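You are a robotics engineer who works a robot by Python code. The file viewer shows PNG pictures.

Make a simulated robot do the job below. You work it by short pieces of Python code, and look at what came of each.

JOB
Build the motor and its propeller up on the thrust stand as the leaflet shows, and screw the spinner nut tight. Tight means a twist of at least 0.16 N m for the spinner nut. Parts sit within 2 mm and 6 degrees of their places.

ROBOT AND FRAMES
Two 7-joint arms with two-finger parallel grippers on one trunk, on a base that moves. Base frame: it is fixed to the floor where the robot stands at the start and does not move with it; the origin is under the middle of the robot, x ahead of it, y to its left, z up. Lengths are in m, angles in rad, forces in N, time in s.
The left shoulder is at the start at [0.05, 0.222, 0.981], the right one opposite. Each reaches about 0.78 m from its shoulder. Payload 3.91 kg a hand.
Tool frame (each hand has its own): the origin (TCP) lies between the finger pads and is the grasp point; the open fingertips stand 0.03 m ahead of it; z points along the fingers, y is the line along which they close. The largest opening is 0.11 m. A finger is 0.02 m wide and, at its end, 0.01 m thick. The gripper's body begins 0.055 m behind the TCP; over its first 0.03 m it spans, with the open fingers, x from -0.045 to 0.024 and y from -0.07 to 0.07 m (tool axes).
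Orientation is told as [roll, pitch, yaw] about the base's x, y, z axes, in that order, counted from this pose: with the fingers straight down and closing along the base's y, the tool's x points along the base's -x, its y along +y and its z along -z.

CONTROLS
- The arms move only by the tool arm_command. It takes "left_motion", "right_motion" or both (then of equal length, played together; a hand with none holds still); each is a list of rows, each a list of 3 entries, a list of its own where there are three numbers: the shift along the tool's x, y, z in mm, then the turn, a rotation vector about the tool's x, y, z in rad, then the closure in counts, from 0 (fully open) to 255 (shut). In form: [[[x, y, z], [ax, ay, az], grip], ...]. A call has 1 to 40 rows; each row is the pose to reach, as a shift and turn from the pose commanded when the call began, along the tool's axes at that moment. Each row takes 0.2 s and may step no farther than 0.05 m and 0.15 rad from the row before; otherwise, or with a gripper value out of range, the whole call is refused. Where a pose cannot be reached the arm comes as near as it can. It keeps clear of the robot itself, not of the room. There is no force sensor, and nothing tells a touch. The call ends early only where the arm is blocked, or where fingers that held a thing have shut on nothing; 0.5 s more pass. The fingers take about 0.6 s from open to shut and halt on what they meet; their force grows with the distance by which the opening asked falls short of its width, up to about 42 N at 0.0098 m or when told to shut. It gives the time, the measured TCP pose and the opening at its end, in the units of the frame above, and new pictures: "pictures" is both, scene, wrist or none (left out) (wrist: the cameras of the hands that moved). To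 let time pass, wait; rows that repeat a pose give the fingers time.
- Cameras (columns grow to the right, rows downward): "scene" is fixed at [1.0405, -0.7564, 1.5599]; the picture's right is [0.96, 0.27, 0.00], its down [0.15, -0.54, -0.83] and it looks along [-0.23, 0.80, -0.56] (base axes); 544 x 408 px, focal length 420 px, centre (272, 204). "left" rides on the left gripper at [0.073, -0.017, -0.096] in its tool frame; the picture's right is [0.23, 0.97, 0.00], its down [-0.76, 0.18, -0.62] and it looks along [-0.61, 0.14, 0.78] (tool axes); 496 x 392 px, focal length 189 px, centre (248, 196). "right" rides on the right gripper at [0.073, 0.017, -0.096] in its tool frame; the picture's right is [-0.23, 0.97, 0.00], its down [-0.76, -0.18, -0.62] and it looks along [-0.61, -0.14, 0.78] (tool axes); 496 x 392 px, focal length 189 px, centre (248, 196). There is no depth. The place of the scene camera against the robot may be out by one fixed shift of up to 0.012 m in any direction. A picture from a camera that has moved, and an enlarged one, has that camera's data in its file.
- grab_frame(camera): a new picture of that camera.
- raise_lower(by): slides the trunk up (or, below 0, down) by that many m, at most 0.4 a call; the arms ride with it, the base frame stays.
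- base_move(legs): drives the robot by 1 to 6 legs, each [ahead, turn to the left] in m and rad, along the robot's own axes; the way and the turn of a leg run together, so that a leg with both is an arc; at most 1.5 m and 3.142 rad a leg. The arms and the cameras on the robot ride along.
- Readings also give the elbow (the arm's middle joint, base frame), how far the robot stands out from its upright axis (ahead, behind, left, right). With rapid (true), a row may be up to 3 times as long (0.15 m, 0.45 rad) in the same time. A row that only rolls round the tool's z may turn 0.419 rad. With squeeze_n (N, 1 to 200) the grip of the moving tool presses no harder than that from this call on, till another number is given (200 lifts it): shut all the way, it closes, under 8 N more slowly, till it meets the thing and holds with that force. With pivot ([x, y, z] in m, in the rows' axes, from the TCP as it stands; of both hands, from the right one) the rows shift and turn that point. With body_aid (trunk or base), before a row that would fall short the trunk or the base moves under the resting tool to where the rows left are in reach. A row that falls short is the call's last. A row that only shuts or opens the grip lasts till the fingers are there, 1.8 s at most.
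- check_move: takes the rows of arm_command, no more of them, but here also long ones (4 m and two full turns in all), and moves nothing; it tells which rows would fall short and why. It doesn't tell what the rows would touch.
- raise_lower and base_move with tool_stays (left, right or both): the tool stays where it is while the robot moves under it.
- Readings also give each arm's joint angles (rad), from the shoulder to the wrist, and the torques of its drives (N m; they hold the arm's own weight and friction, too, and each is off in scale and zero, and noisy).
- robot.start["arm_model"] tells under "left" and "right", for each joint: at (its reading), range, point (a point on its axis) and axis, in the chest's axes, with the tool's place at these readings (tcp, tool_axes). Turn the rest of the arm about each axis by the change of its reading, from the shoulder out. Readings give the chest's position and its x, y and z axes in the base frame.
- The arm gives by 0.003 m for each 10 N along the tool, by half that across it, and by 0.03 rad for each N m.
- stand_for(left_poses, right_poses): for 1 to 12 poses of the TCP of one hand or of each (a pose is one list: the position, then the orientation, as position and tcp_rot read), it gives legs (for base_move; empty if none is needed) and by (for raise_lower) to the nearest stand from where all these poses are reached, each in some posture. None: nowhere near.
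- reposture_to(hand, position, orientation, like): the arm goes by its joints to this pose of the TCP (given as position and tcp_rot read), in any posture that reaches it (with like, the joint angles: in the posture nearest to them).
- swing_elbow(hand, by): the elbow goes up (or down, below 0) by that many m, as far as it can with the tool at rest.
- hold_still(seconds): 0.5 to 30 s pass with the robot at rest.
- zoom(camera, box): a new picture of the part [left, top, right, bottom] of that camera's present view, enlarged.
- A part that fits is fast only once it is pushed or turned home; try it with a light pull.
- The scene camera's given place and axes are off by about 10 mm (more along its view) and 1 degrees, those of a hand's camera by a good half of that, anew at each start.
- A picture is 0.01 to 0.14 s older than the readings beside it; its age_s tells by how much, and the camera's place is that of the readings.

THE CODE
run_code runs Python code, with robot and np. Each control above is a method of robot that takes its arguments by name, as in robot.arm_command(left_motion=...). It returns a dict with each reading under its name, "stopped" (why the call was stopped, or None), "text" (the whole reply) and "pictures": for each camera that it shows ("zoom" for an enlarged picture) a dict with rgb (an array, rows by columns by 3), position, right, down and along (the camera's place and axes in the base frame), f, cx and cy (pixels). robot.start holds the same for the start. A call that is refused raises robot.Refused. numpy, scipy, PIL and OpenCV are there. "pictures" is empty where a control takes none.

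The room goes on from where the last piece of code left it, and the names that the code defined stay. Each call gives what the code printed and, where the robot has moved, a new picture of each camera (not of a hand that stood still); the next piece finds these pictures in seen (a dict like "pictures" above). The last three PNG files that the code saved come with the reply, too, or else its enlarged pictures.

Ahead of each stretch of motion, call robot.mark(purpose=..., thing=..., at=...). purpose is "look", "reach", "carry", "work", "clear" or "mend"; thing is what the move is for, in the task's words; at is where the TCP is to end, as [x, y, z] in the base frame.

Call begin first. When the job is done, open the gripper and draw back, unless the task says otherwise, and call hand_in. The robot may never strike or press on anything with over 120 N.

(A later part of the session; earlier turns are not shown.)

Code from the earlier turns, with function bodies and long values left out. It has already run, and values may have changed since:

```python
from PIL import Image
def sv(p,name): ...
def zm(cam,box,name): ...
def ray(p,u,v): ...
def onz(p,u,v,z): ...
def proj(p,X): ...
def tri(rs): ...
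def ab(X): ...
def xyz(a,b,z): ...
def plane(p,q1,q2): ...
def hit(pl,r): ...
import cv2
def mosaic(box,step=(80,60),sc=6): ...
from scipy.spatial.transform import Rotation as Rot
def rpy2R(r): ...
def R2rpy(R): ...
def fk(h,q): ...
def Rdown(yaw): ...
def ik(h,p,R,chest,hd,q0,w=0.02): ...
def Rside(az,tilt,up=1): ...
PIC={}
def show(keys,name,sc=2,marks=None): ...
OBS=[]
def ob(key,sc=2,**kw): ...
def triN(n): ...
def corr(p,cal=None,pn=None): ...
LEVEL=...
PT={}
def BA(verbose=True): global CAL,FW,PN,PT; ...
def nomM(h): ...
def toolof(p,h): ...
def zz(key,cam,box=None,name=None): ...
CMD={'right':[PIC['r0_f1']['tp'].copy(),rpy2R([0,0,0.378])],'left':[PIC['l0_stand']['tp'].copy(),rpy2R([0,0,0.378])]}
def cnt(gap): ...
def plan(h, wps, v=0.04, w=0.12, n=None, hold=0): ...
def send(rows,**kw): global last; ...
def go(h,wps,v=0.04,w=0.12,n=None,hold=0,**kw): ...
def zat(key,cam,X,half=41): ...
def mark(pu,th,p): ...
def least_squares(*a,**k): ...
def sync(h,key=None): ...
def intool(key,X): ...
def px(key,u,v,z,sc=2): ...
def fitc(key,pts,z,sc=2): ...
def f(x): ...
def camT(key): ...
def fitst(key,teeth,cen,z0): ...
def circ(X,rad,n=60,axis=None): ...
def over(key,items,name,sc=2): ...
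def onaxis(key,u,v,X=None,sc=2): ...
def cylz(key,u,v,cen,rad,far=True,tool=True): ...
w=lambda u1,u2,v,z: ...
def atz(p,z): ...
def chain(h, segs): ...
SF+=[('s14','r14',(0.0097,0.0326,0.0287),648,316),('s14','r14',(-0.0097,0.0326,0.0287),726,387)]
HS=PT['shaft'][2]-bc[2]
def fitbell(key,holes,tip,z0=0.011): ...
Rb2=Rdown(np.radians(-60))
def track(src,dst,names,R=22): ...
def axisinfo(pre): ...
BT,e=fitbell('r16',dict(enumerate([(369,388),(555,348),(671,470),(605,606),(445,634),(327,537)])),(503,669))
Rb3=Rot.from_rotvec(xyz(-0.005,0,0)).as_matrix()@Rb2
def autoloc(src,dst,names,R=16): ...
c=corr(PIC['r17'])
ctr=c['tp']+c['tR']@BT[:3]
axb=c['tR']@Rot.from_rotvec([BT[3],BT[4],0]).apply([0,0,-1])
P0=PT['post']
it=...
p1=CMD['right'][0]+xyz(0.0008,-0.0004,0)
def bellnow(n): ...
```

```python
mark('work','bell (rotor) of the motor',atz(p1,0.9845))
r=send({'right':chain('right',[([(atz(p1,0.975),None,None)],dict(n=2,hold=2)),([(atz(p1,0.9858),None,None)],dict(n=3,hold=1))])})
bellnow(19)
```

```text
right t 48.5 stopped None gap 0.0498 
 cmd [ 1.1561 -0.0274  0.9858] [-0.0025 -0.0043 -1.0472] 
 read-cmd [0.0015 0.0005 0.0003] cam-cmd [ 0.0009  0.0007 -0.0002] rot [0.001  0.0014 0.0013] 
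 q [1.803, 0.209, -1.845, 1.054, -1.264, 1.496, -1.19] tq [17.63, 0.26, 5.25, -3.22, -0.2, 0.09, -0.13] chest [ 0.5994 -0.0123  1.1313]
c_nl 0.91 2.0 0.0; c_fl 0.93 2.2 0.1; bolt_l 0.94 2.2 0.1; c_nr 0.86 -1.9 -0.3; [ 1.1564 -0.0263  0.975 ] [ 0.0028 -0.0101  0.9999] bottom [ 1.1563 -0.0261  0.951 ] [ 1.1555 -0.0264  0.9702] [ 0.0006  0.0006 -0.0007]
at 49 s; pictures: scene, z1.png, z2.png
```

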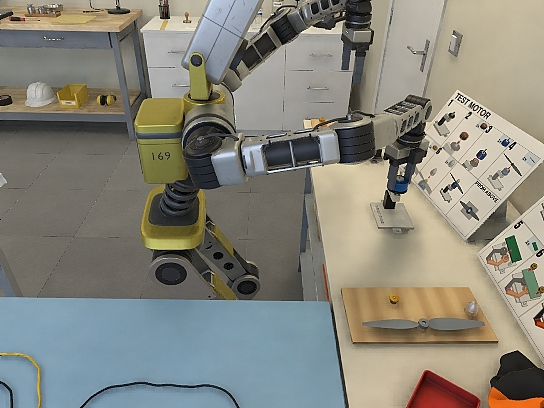

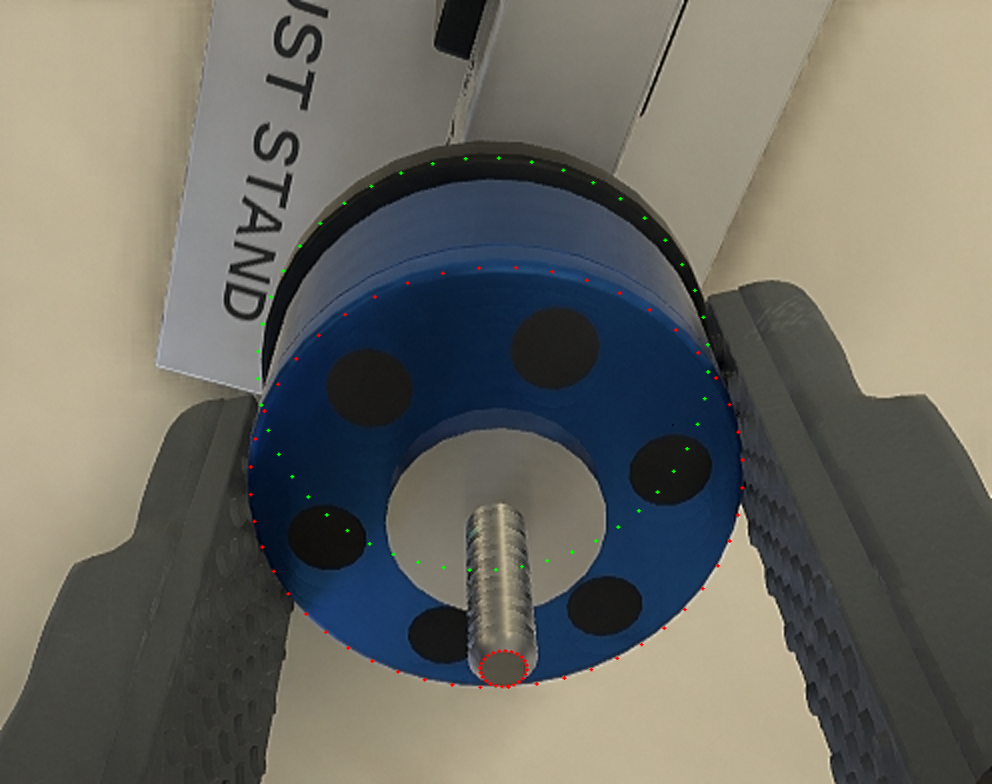

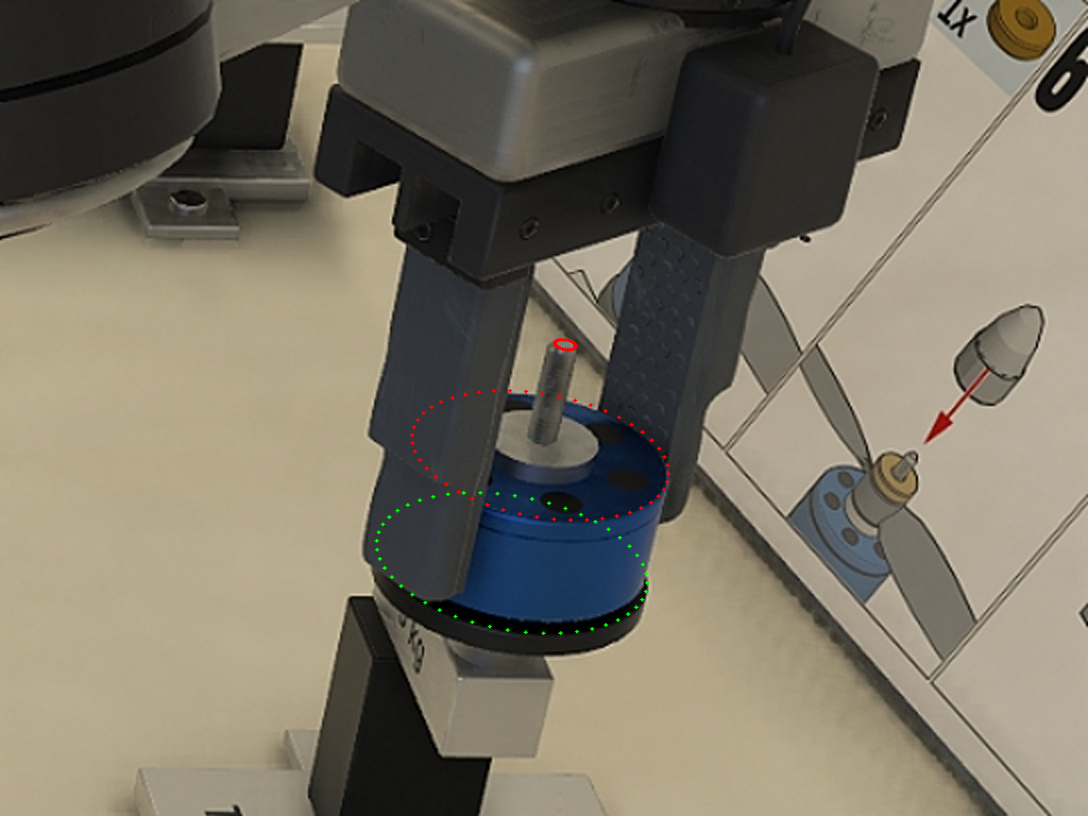

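```python
t1=(PT['pt1']+PT['pt2'])/2;t2=(px('s_b2',804,522,0.8745)+px('s_b2',786,478,0.8763))/2;d=ab(t2-t1);pa=np.arctan2(d[1],d[0]);print(ab(t1),ab(t2),ab((t1+t2)/2),ab(PT['prop']),pa)
print('hub r',fitc('r14_p',[(1020-744,315),(1223-744,315),(1120-744,395),(1120-744,243)],0.8796,1.5),'bottom',cylz('r14_p',(1128-744)*2/1.5,188*2/1.5,PT['prop'],0.011,False,False))
p2=p1+xyz(-0.0005,-0.0001,0)
mark('clear','bell (rotor) of the motor',atz(p2,1.04))
r=send({'right':chain('right',[([(atz(p2,0.983),None,None)],dict(n=1,hold=1)),cnt(0.064)])})
Rp=Rdown(pa);pp=PT['prop']
rows=plan('right',[(atz(p2,1.04),None,None),(xyz(1.148,-0.11,1.045),Rdown(-0.8),cnt(0.06)),(atz(pp,0.965)+xyz(0.001,0.012,0),Rp,cnt(0.042)),(atz(pp,0.922),Rp,None)],hold=1)
print(robot.check_move(right_motion=rows)['text'])
mark('reach','propeller',atz(pp,0.8995))
r=send({'right':rows})
zat('r20','right',pp,70);zat('s20','scene',pp+[0,0,0.015],45);zat('l20','left',PT['post']+[0,0,0.01],41)
for i,k in enumerate(['r20','s20','l20']): show([k],f'z{i+1}.png')
print(intool('r20',pp),proj(corr(PIC['r20']),pp)*2)
```

```text
[ 0.9939 -0.4349  0.8752] [ 1.2468 -0.4309  0.8754] [ 1.1203 -0.4329  0.8753] [ 1.1203 -0.4327  0.8799] 0.015623759615472597
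hub r (array([ 1.1959, -0.1129,  0.8796]), np.float64(0.01068910075634218), np.float64(2.416704053311014e-05)) bottom 0.87099238891562
right t 49.5 stopped None gap 0.0639 
 cmd [ 1.1556 -0.0275  0.983 ] [-0.0025 -0.0043 -1.0472] 
 read-cmd [ 0.0003 -0.0005  0.0006] cam-cmd [-0.0004 -0.0004  0.0006] rot [ 0.0022 -0.0036  0.0002] 
 q [1.801, 0.22, -1.847, 1.072, -1.269, 1.487, -1.182] tq [16.65, -0.48, 4.94, -1.96, 0.01, 0.0, -0.07] chest [ 0.5994 -0.0124  1.1316]
every row is in reach
right t 52.9 stopped None gap 0.0418 
 cmd [ 1.1203 -0.4327  0.922 ] [0.     0.     0.0156] 
 read-cmd [0.0015 0.0004 0.0011] cam-cmd [0.0015 0.0003 0.0005] rot [ 0.0005  0.0052 -0.0014] 
 q [1.751, 1.138, -1.906, 1.267, -1.445, 1.435, -2.944] tq [11.97, -1.32, 5.6, -0.79, -0.02, 0.04, -0.05] chest [ 0.5994 -0.0121  1.131 ]
[ 0.0013 -0.0003  0.0426] [497.7608 393.0462]
at 53 s; pictures: scene, right, z1.png, z2.png, z3.png
```

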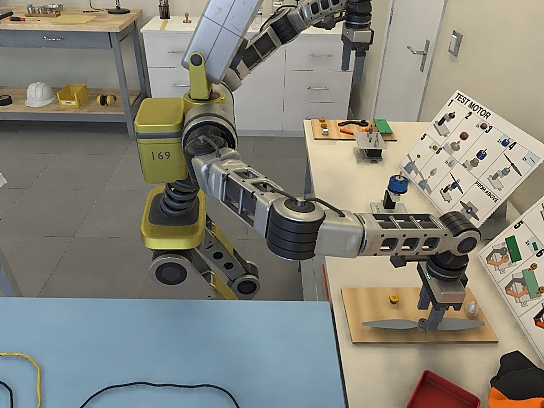

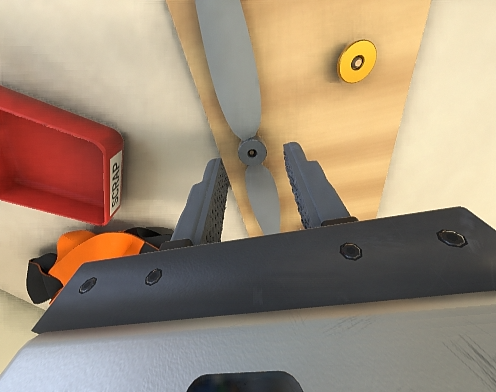

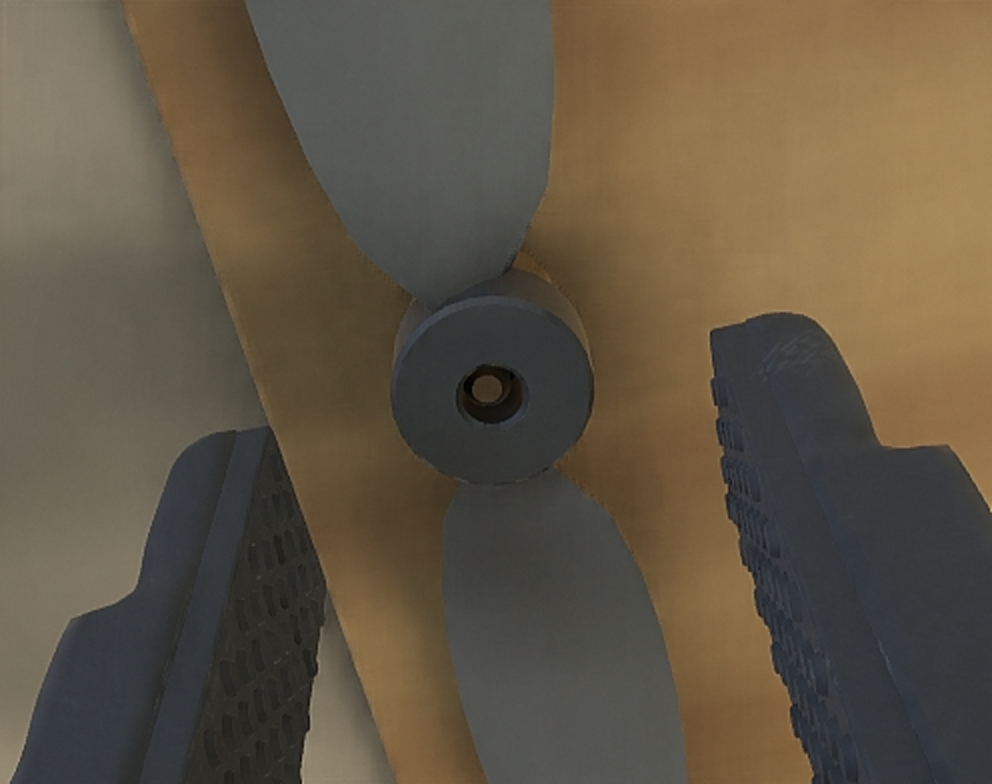

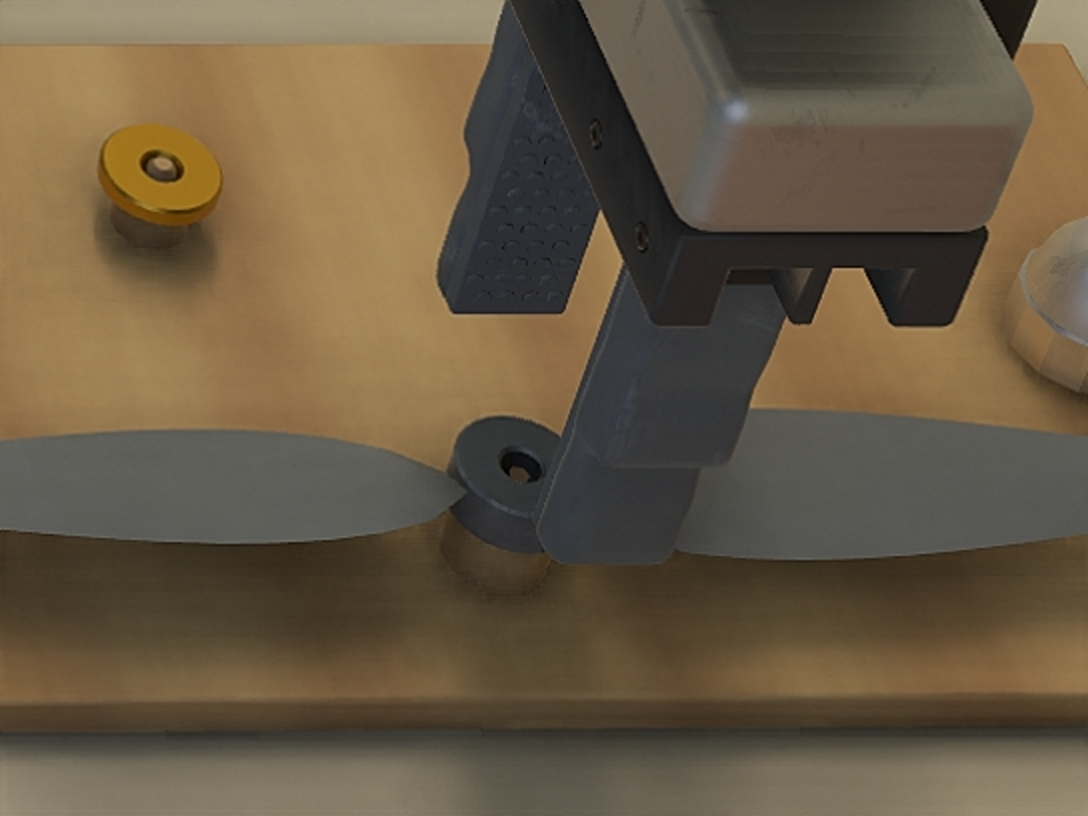

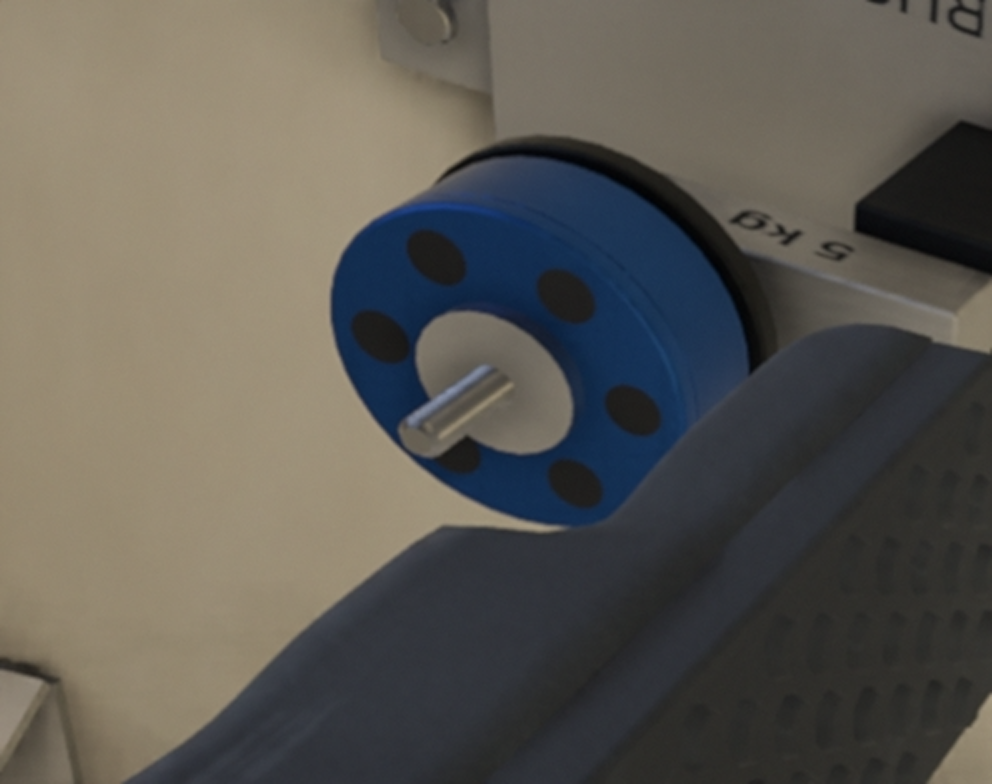

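```python
ob('r20',prop=(492,395));SF+=[('s20','r20',(0.0097,0.0209,0.0287),451,313),('s20','r20',(-0.0097,0.0209,0.0287),565,314)]
zat('s20_s','scene',PT['post']+[0,0,0.01],40)
def leftloc(n):
    zz(f'l{n}_s','left',[108,80,194,148]);autoloc('l0_stand',f'l{n}_s',['c_nr','c_nl','bolt_l','bolt_r','col_b'])
leftloc(20)
ob('l20',ks=(416,439),k1=(436,257),k2=(566,295),k3=(633,409),k4=(575,483),k6=(380,336))
BA(False);pp=PT['prop'];c=corr(PIC['r20']);print(intool('r20',pp));tgt=CMD['right'][0]+(atz(pp,0.8995)-c['tp'])*np.array([0.8,0.8,1])
r=send({'right':chain('right',[([(tgt,None,cnt(0.032))],dict(n=4,hold=1)),255])})
zz('r21','right',[205,130,305,209]);zz('r21_f','right')
for i,k in enumerate(['r21','s20_s']): show([k],f'z{i+1}.png')
```

```text
c_nr 0.98 1.4 -2.1; c_nl 0.98 0.5 -1.8; bolt_r 0.94 1.3 -2.1; bolt_l 0.94 0.5 -2.2; col_b 1.0 0.8 -2.0; [ 0.0014 -0.0007  0.042 ]
right t 54.5 stopped None gap 0.0207 
 cmd [ 1.119  -0.4333  0.8994] [0.     0.     0.0156] 
 read-cmd [0.0021 0.001  0.0002] cam-cmd [ 0.0014  0.0001 -0.0007] rot [0.0008 0.0032 0.0027] 
 q [1.702, 1.14, -1.913, 1.271, -1.449, 1.379, -2.944] tq [11.57, -1.59, 5.45, -1.07, 0.01, 0.09, -0.07] chest [ 0.5995 -0.0121  1.131 ]
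at 55 s; pictures: scene, right, z1.png, z2.png
```

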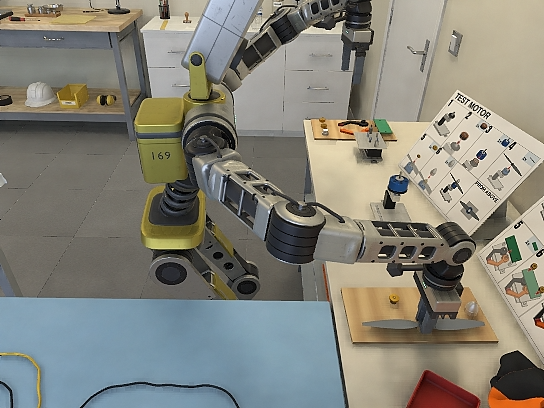

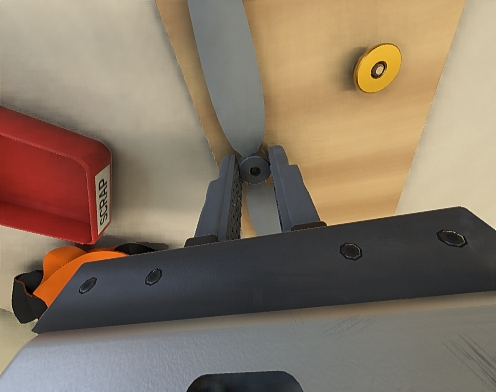

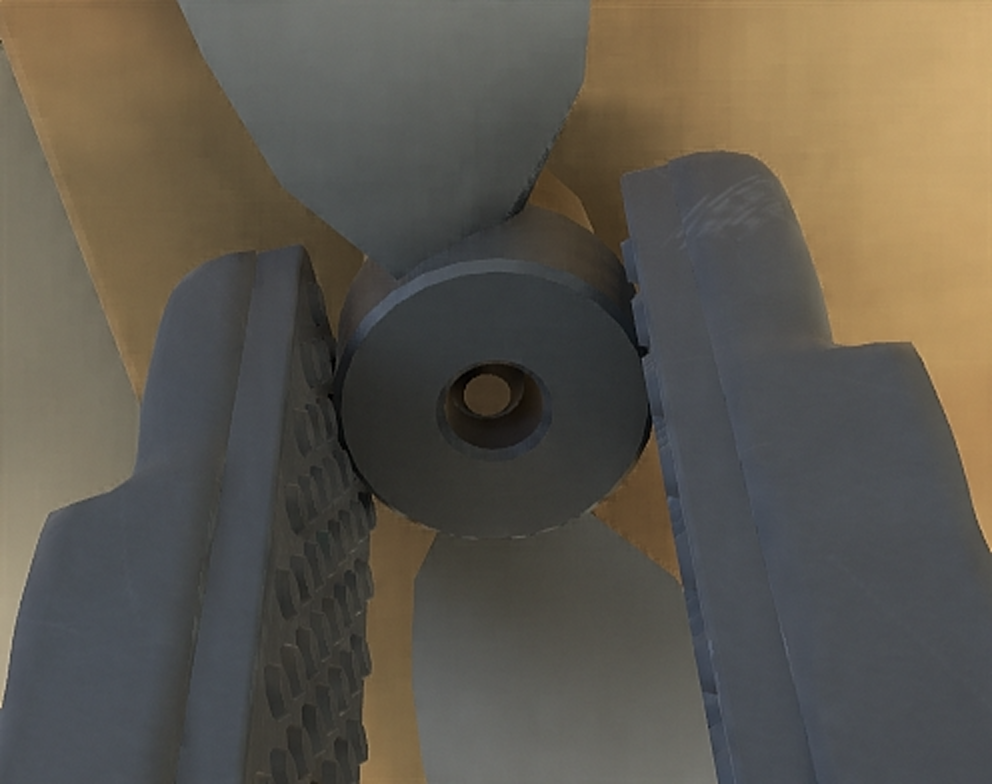

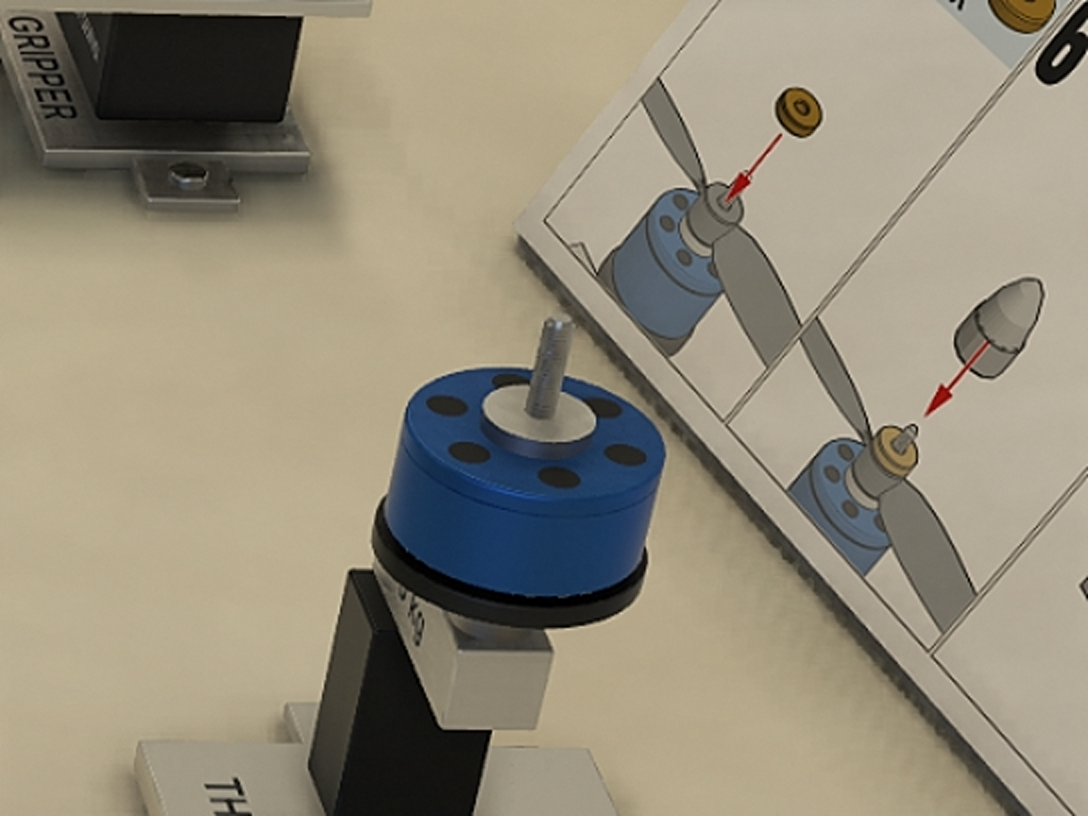

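```python
ob('s20_s',ks=(560,321),k2=(447,406),k1=(469,452),k6=(559,477));ob('r21',prop=(494,410))
BA(False);KS=PT['ks'].copy();print(ab(KS),ab(PT['k1']),ab(PT['k2']),ab(PT['k6']),ab(PT['k2']+PT['k6']-PT['k1']))
PTl=intool('r21',px('r21',494,410,PT['prop'][2]));print(PTl)
Rq=Rdown(-np.pi/2);p1=KS-Rq@np.array([PTl[0],PTl[1],0]);p0=CMD['right'][0]
mark('carry','propeller',atz(KS,1.006))
r=send({'right':chain('right',[([(atz(p0,0.915),None,None),(atz(p0,0.945)+xyz(0,0.003,0),Rdown(-0.03),None),(xyz(1.14,-0.21,1.05),Rdown(-1.15),None),(atz(p1,1.06)-xyz(0.002,0.025,0),Rq,None),(atz(p1,1.0335),None,None)],dict(v=0.026,w=0.11,hold=1))])})
def loc(n,loc_t,items):
    zz(f'r{n}_a','right',[170,10,370,168]);zz(f'r{n}','right',[195,110,315,205]);zat(f's{n}','scene',KS,40);zat(f'l{n}','left',KS,41)
    c=corr(PIC[f'r{n}']);ctr=c['tp']+c['tR']@loc_t;print('part',ab(ctr),'shaft',ab(KS))
    it=[(atz(KS,0.9745),0.0247,(0,255,0)),(KS,0.002,(0,255,0))]+[(ctr+[0,0,dz],rr,(255,0,0)) for dz,rr in items]
    for i,k in enumerate([f'r{n}',f's{n}',f'l{n}']): over(k,it,f'z{i+1}.png')
loc(22,PTl,[(0,0.0037),(0,0.0105)])
```

```text
[ 1.1556 -0.0273  1.    ] [ 1.14   -0.036   0.9748] [ 1.14   -0.0181  0.9746] [ 1.1556 -0.045   0.9748] [ 1.1556 -0.0271  0.9746]
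[-0.0004 -0.0001  0.0184]
right t 59.3 stopped None gap 0.0207 
 cmd [ 1.1557 -0.0269  1.0335] [-0.      0.     -1.5708] 
 read-cmd [-0.0001  0.     -0.0003] cam-cmd [ 0.0017  0.0008 -0.0005] rot [-0.0007  0.0022  0.0027] 
 q [1.881, 0.188, -1.834, 1.0, -1.203, 1.573, -0.698] tq [17.1, 0.64, 4.54, -2.03, 0.01, -0.04, -0.09] chest [ 0.5995 -0.0121  1.1305]
part [ 1.1572 -0.0265  1.0146] shaft [ 1.1556 -0.0273  1.    ]
at 59 s; pictures: scene, right, z1.png, z2.png, z3.png
```

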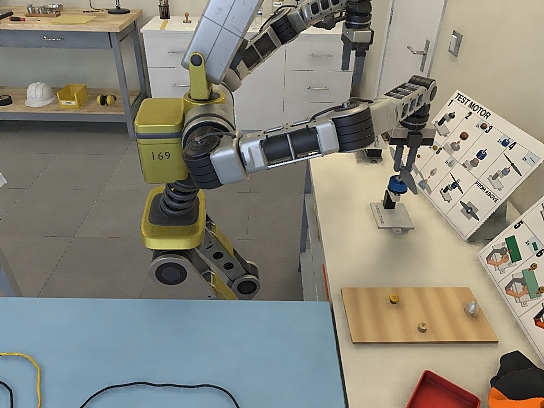

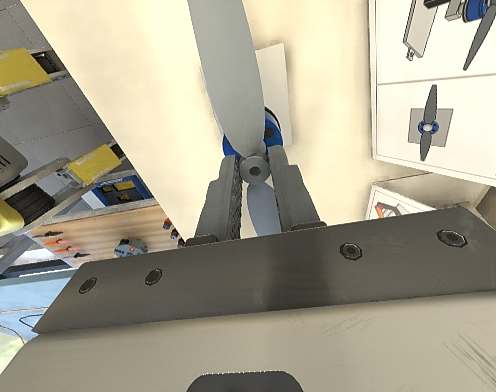

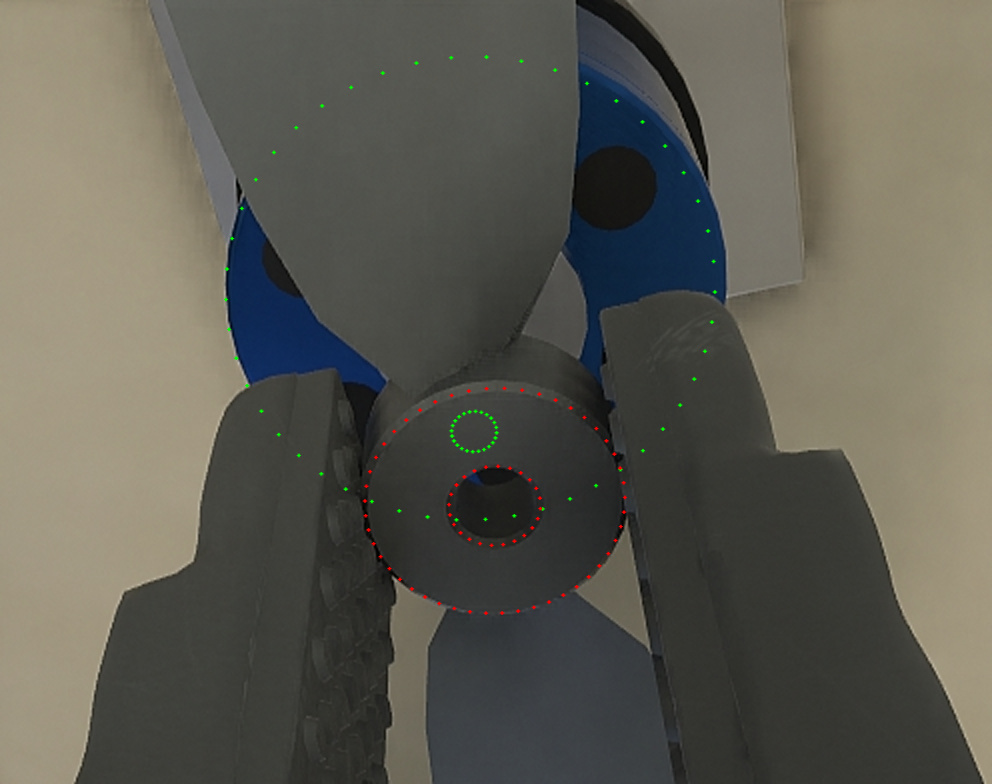

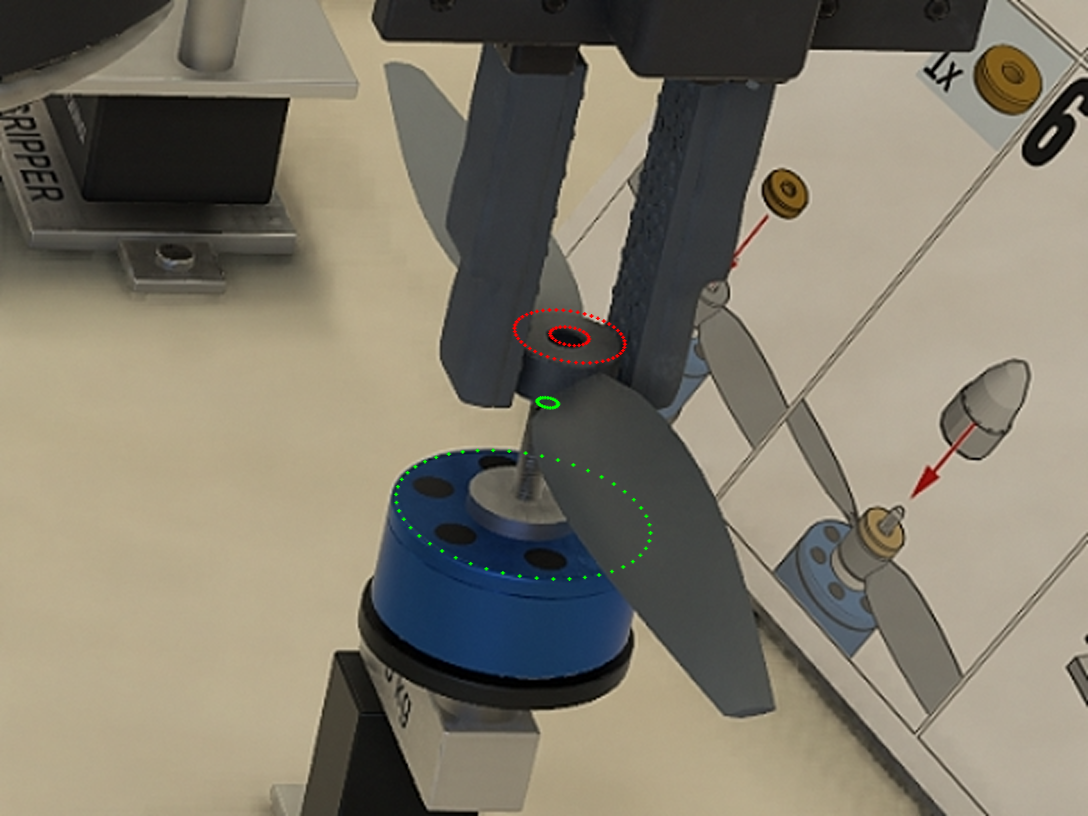

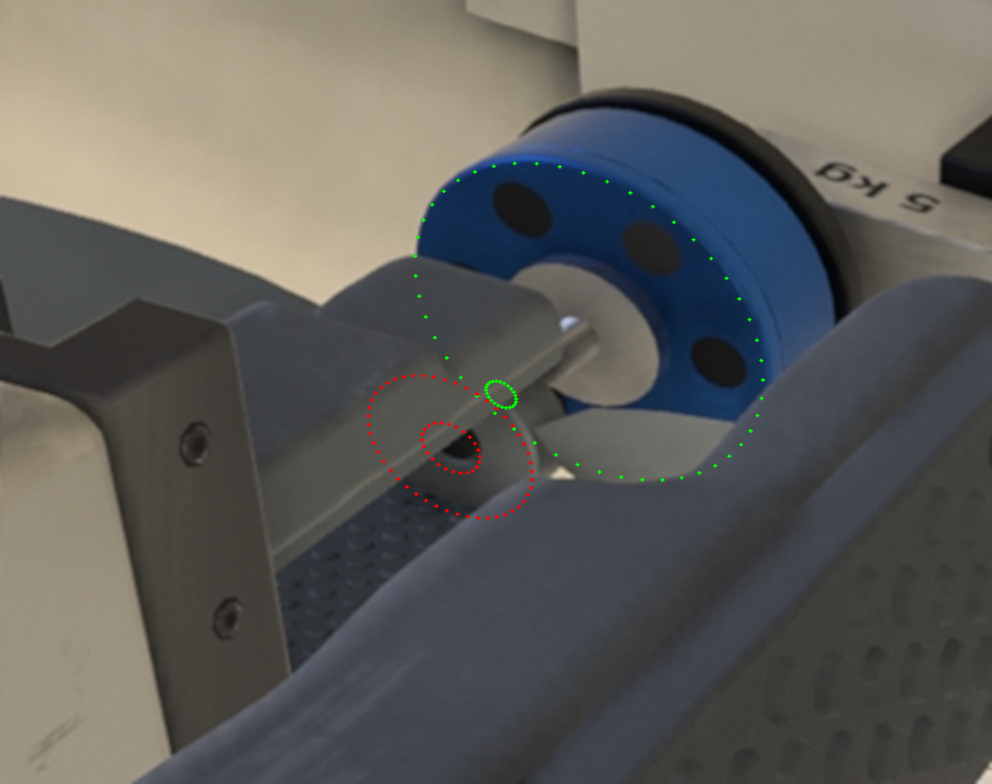

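```python
def crop(key,u,v,h=100,k=3):
    im=cv2.resize(np.asarray(PIC[key]['rgb']).astype(np.uint8),None,fx=2*k,fy=2*k,interpolation=cv2.INTER_CUBIC)[(v-h)*k:(v+h)*k,(u-h)*k:(u+h)*k].astype(float)
    lo,hi=np.percentile(im,(0.5,85));return np.clip((im-lo)/(hi-lo)*230,0,255).astype(np.uint8)
Image.fromarray(np.hstack([crop('s22',560,360),crop('l22',460,440)])).save('z1.png')
zz('r22_l','right',[380,78,490,165]);show(['r22_l'],'z2.png')
```

```text
at 59 s; pictures: z1.png, z2.png
```

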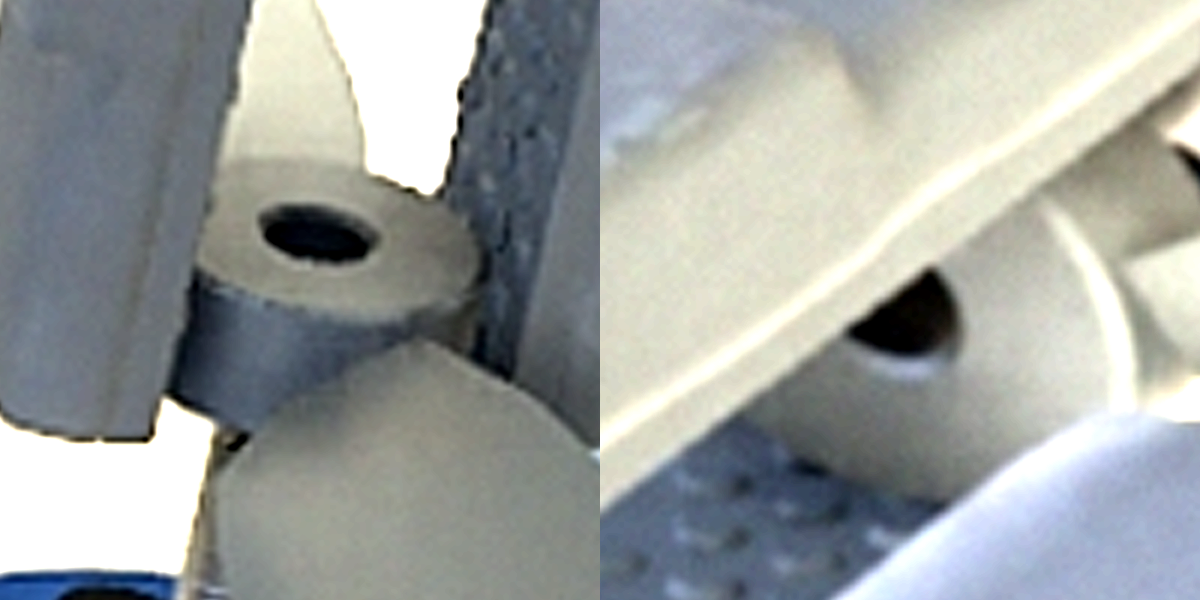

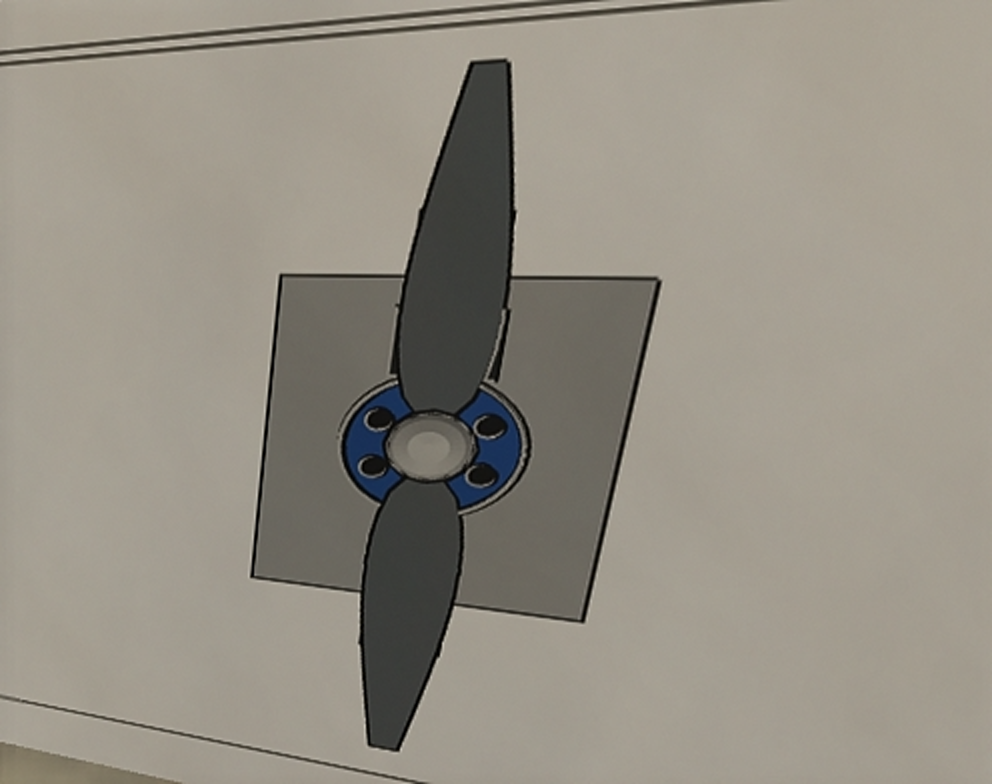

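```python
ob('r22',k4=(614,188),c_fr=(804,281),p22=(494.5,507));ob('s22',p22=(566,337.5),k2=(433,487),k1=(455,534),k6=(545,559));ob('l22',k1=(522,209),k2=(652,247),k3=(719,362),p22=(452,443))
LEVEL.append(['k1','k2','k3','k4','k6'])
BA(False);KS=PT['ks'].copy();c=corr(PIC['r22']);print(ab(PT['p22']),ab(c['tp']+c['tR']@PTl),ab(KS),intool('r22',PT['p22']),ab((PT['k1']+PT['k4'])/2),ab(c['tp']-CMD['right'][0]))
```

```text
[ 1.1569 -0.0266  1.0144] [ 1.1568 -0.0265  1.0144] [ 1.1557 -0.0272  1.    ] [-0.0005 -0.      0.0184] [ 1.1557 -0.027   0.9747] [ 0.0012  0.0008 -0.0007]
at 59 s; pictures: none, as the robot has not moved
```

```python
p1=CMD['right'][0]+xyz(-0.001,-0.0006,0)
r=go('right',[(atz(p1,1.031),None,None),(atz(p1,1.0225),None,None)],n=4)
free=r['right_position'][2]-1.0225<0.0025 and r['right_joint torques'][0]>15.5
print(free)
if free: r=go('right',[(atz(p1,1.003),None,None)],n=5,hold=1)
loc(23,PTl,[(0,0.0105)])
```

```text
right t 60.4 stopped None gap 0.0207 
 cmd [ 1.1547 -0.0275  1.0225] [-0.      0.     -1.5708] 
 read-cmd [-0.0004  0.0016  0.0001] cam-cmd [ 0.0016  0.0006 -0.0004] rot [-0.0017  0.0029  0.0037] 
 q [1.868, 0.199, -1.841, 1.023, -1.213, 1.553, -0.688] tq [16.79, 0.54, 4.89, -2.35, 0.01, 0.01, -0.09] chest [ 0.5994 -0.0121  1.1305]
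True
right t 61.7 stopped None gap 0.0207 
 cmd [ 1.1547 -0.0275  1.003 ] [-0.      0.     -1.5708] 
 read-cmd [0.0009 0.0012 0.0062] cam-cmd [0.0001 0.0009 0.0057] rot [0.0001 0.0021 0.0012] 
 q [1.843, 0.204, -1.847, 1.038, -1.227, 1.525, -0.679] tq [13.01, -0.18, 2.76, -2.28, -0.19, -0.23, -0.09] chest [ 0.5984 -0.0115  1.1299]
part [ 1.1547 -0.027   0.9903] shaft [ 1.1557 -0.0272  1.    ]
at 62 s; pictures: scene, right, z1.png, z2.png, z3.png
```

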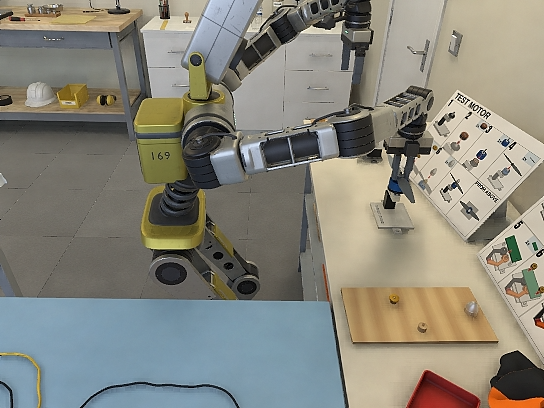

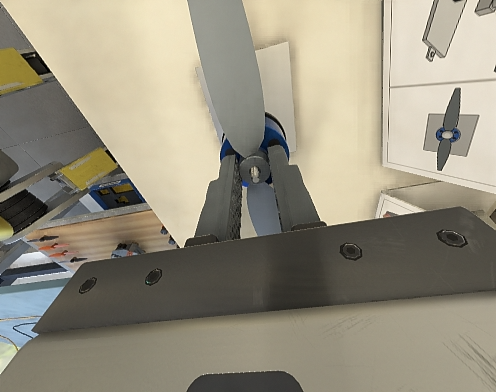

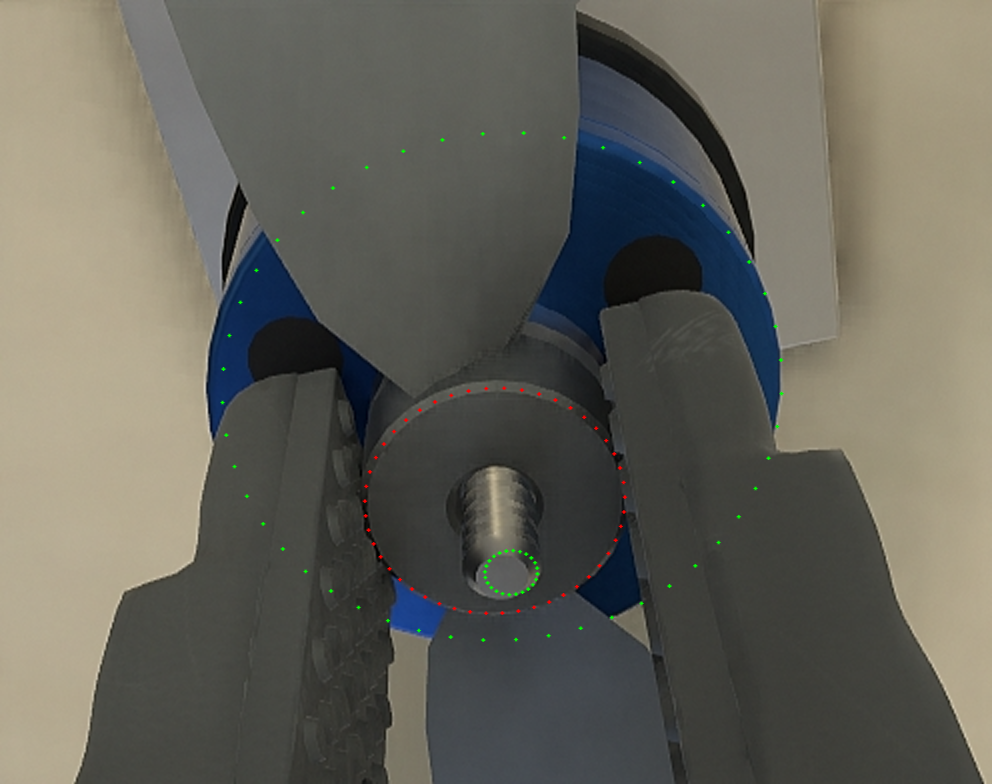

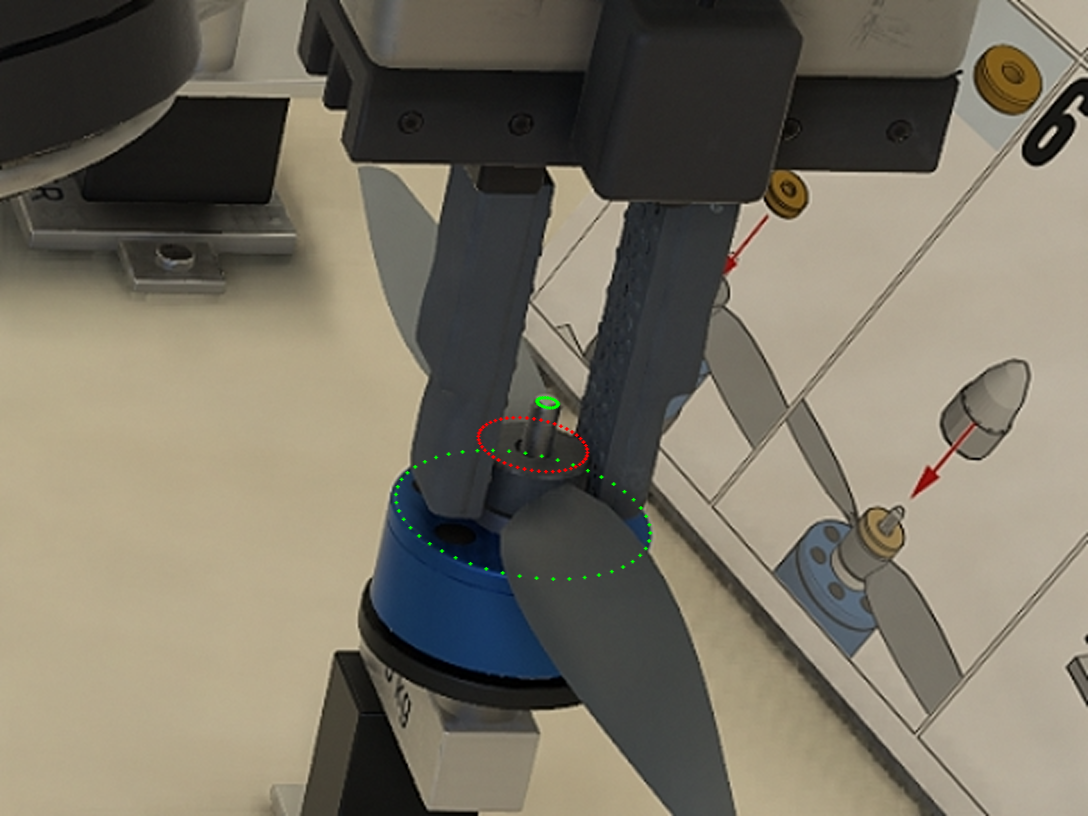

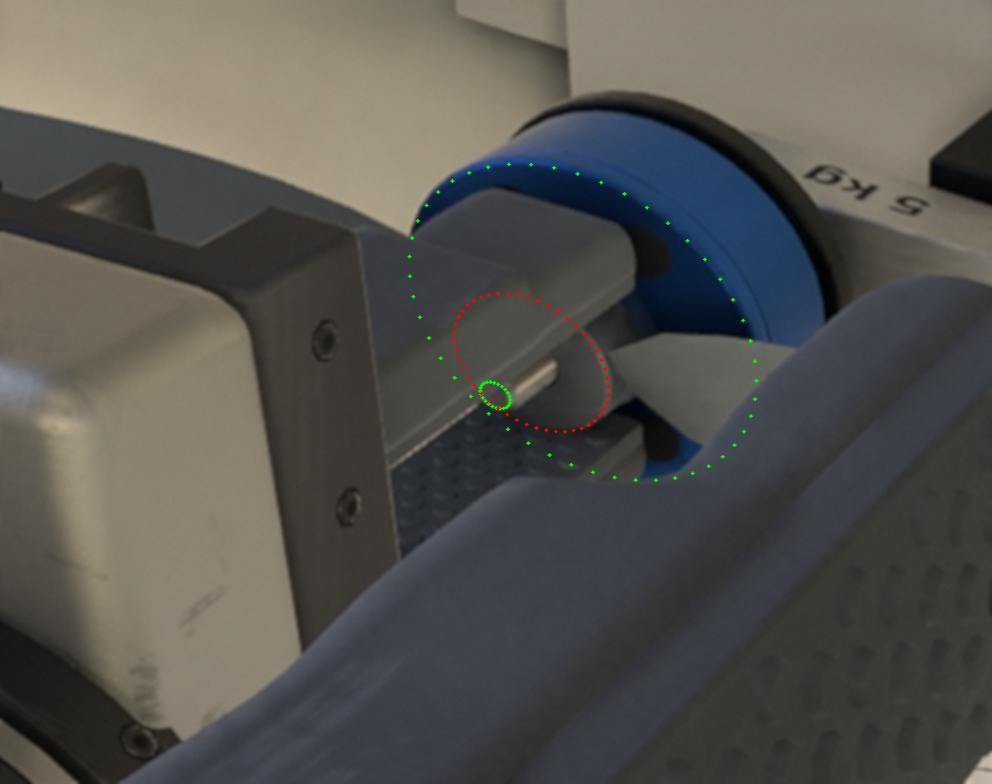

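```python
print('collar top',onaxis('s20_s',540,413,KS),onaxis('l20',494,382,KS),'bell top',PT['k1'][2])
print('collar over bell top',BT[2]-cylz('r15',497,424,BT,0))
print('tip above hub',cylz('r23',494.5,507,PTl,0)-cylz('r23',503,574,PTl,0))
zat('s23_b','scene',atz(PT['prop'],0.87),25);zat('s23_c','scene',KS-[0,0,0.012],20);zat('s23_n','scene',xyz(1.237,-0.38,0.872),25)
for i,k in enumerate(['s23_b','s23_c','s23_n']): show([k],f'z{i+1}.png')
```

```text
collar top (np.float64(0.9787574763918526), np.float64(4.148805705233489e-05)) (np.float64(0.9783876523797863), np.float64(2.1379853926889658e-05)) bell top 0.9747229307434366
collar over bell top 0.003282196365042695
tip above hub 0.009843434613609772
at 62 s; pictures: z1.png, z2.png, z3.png
```

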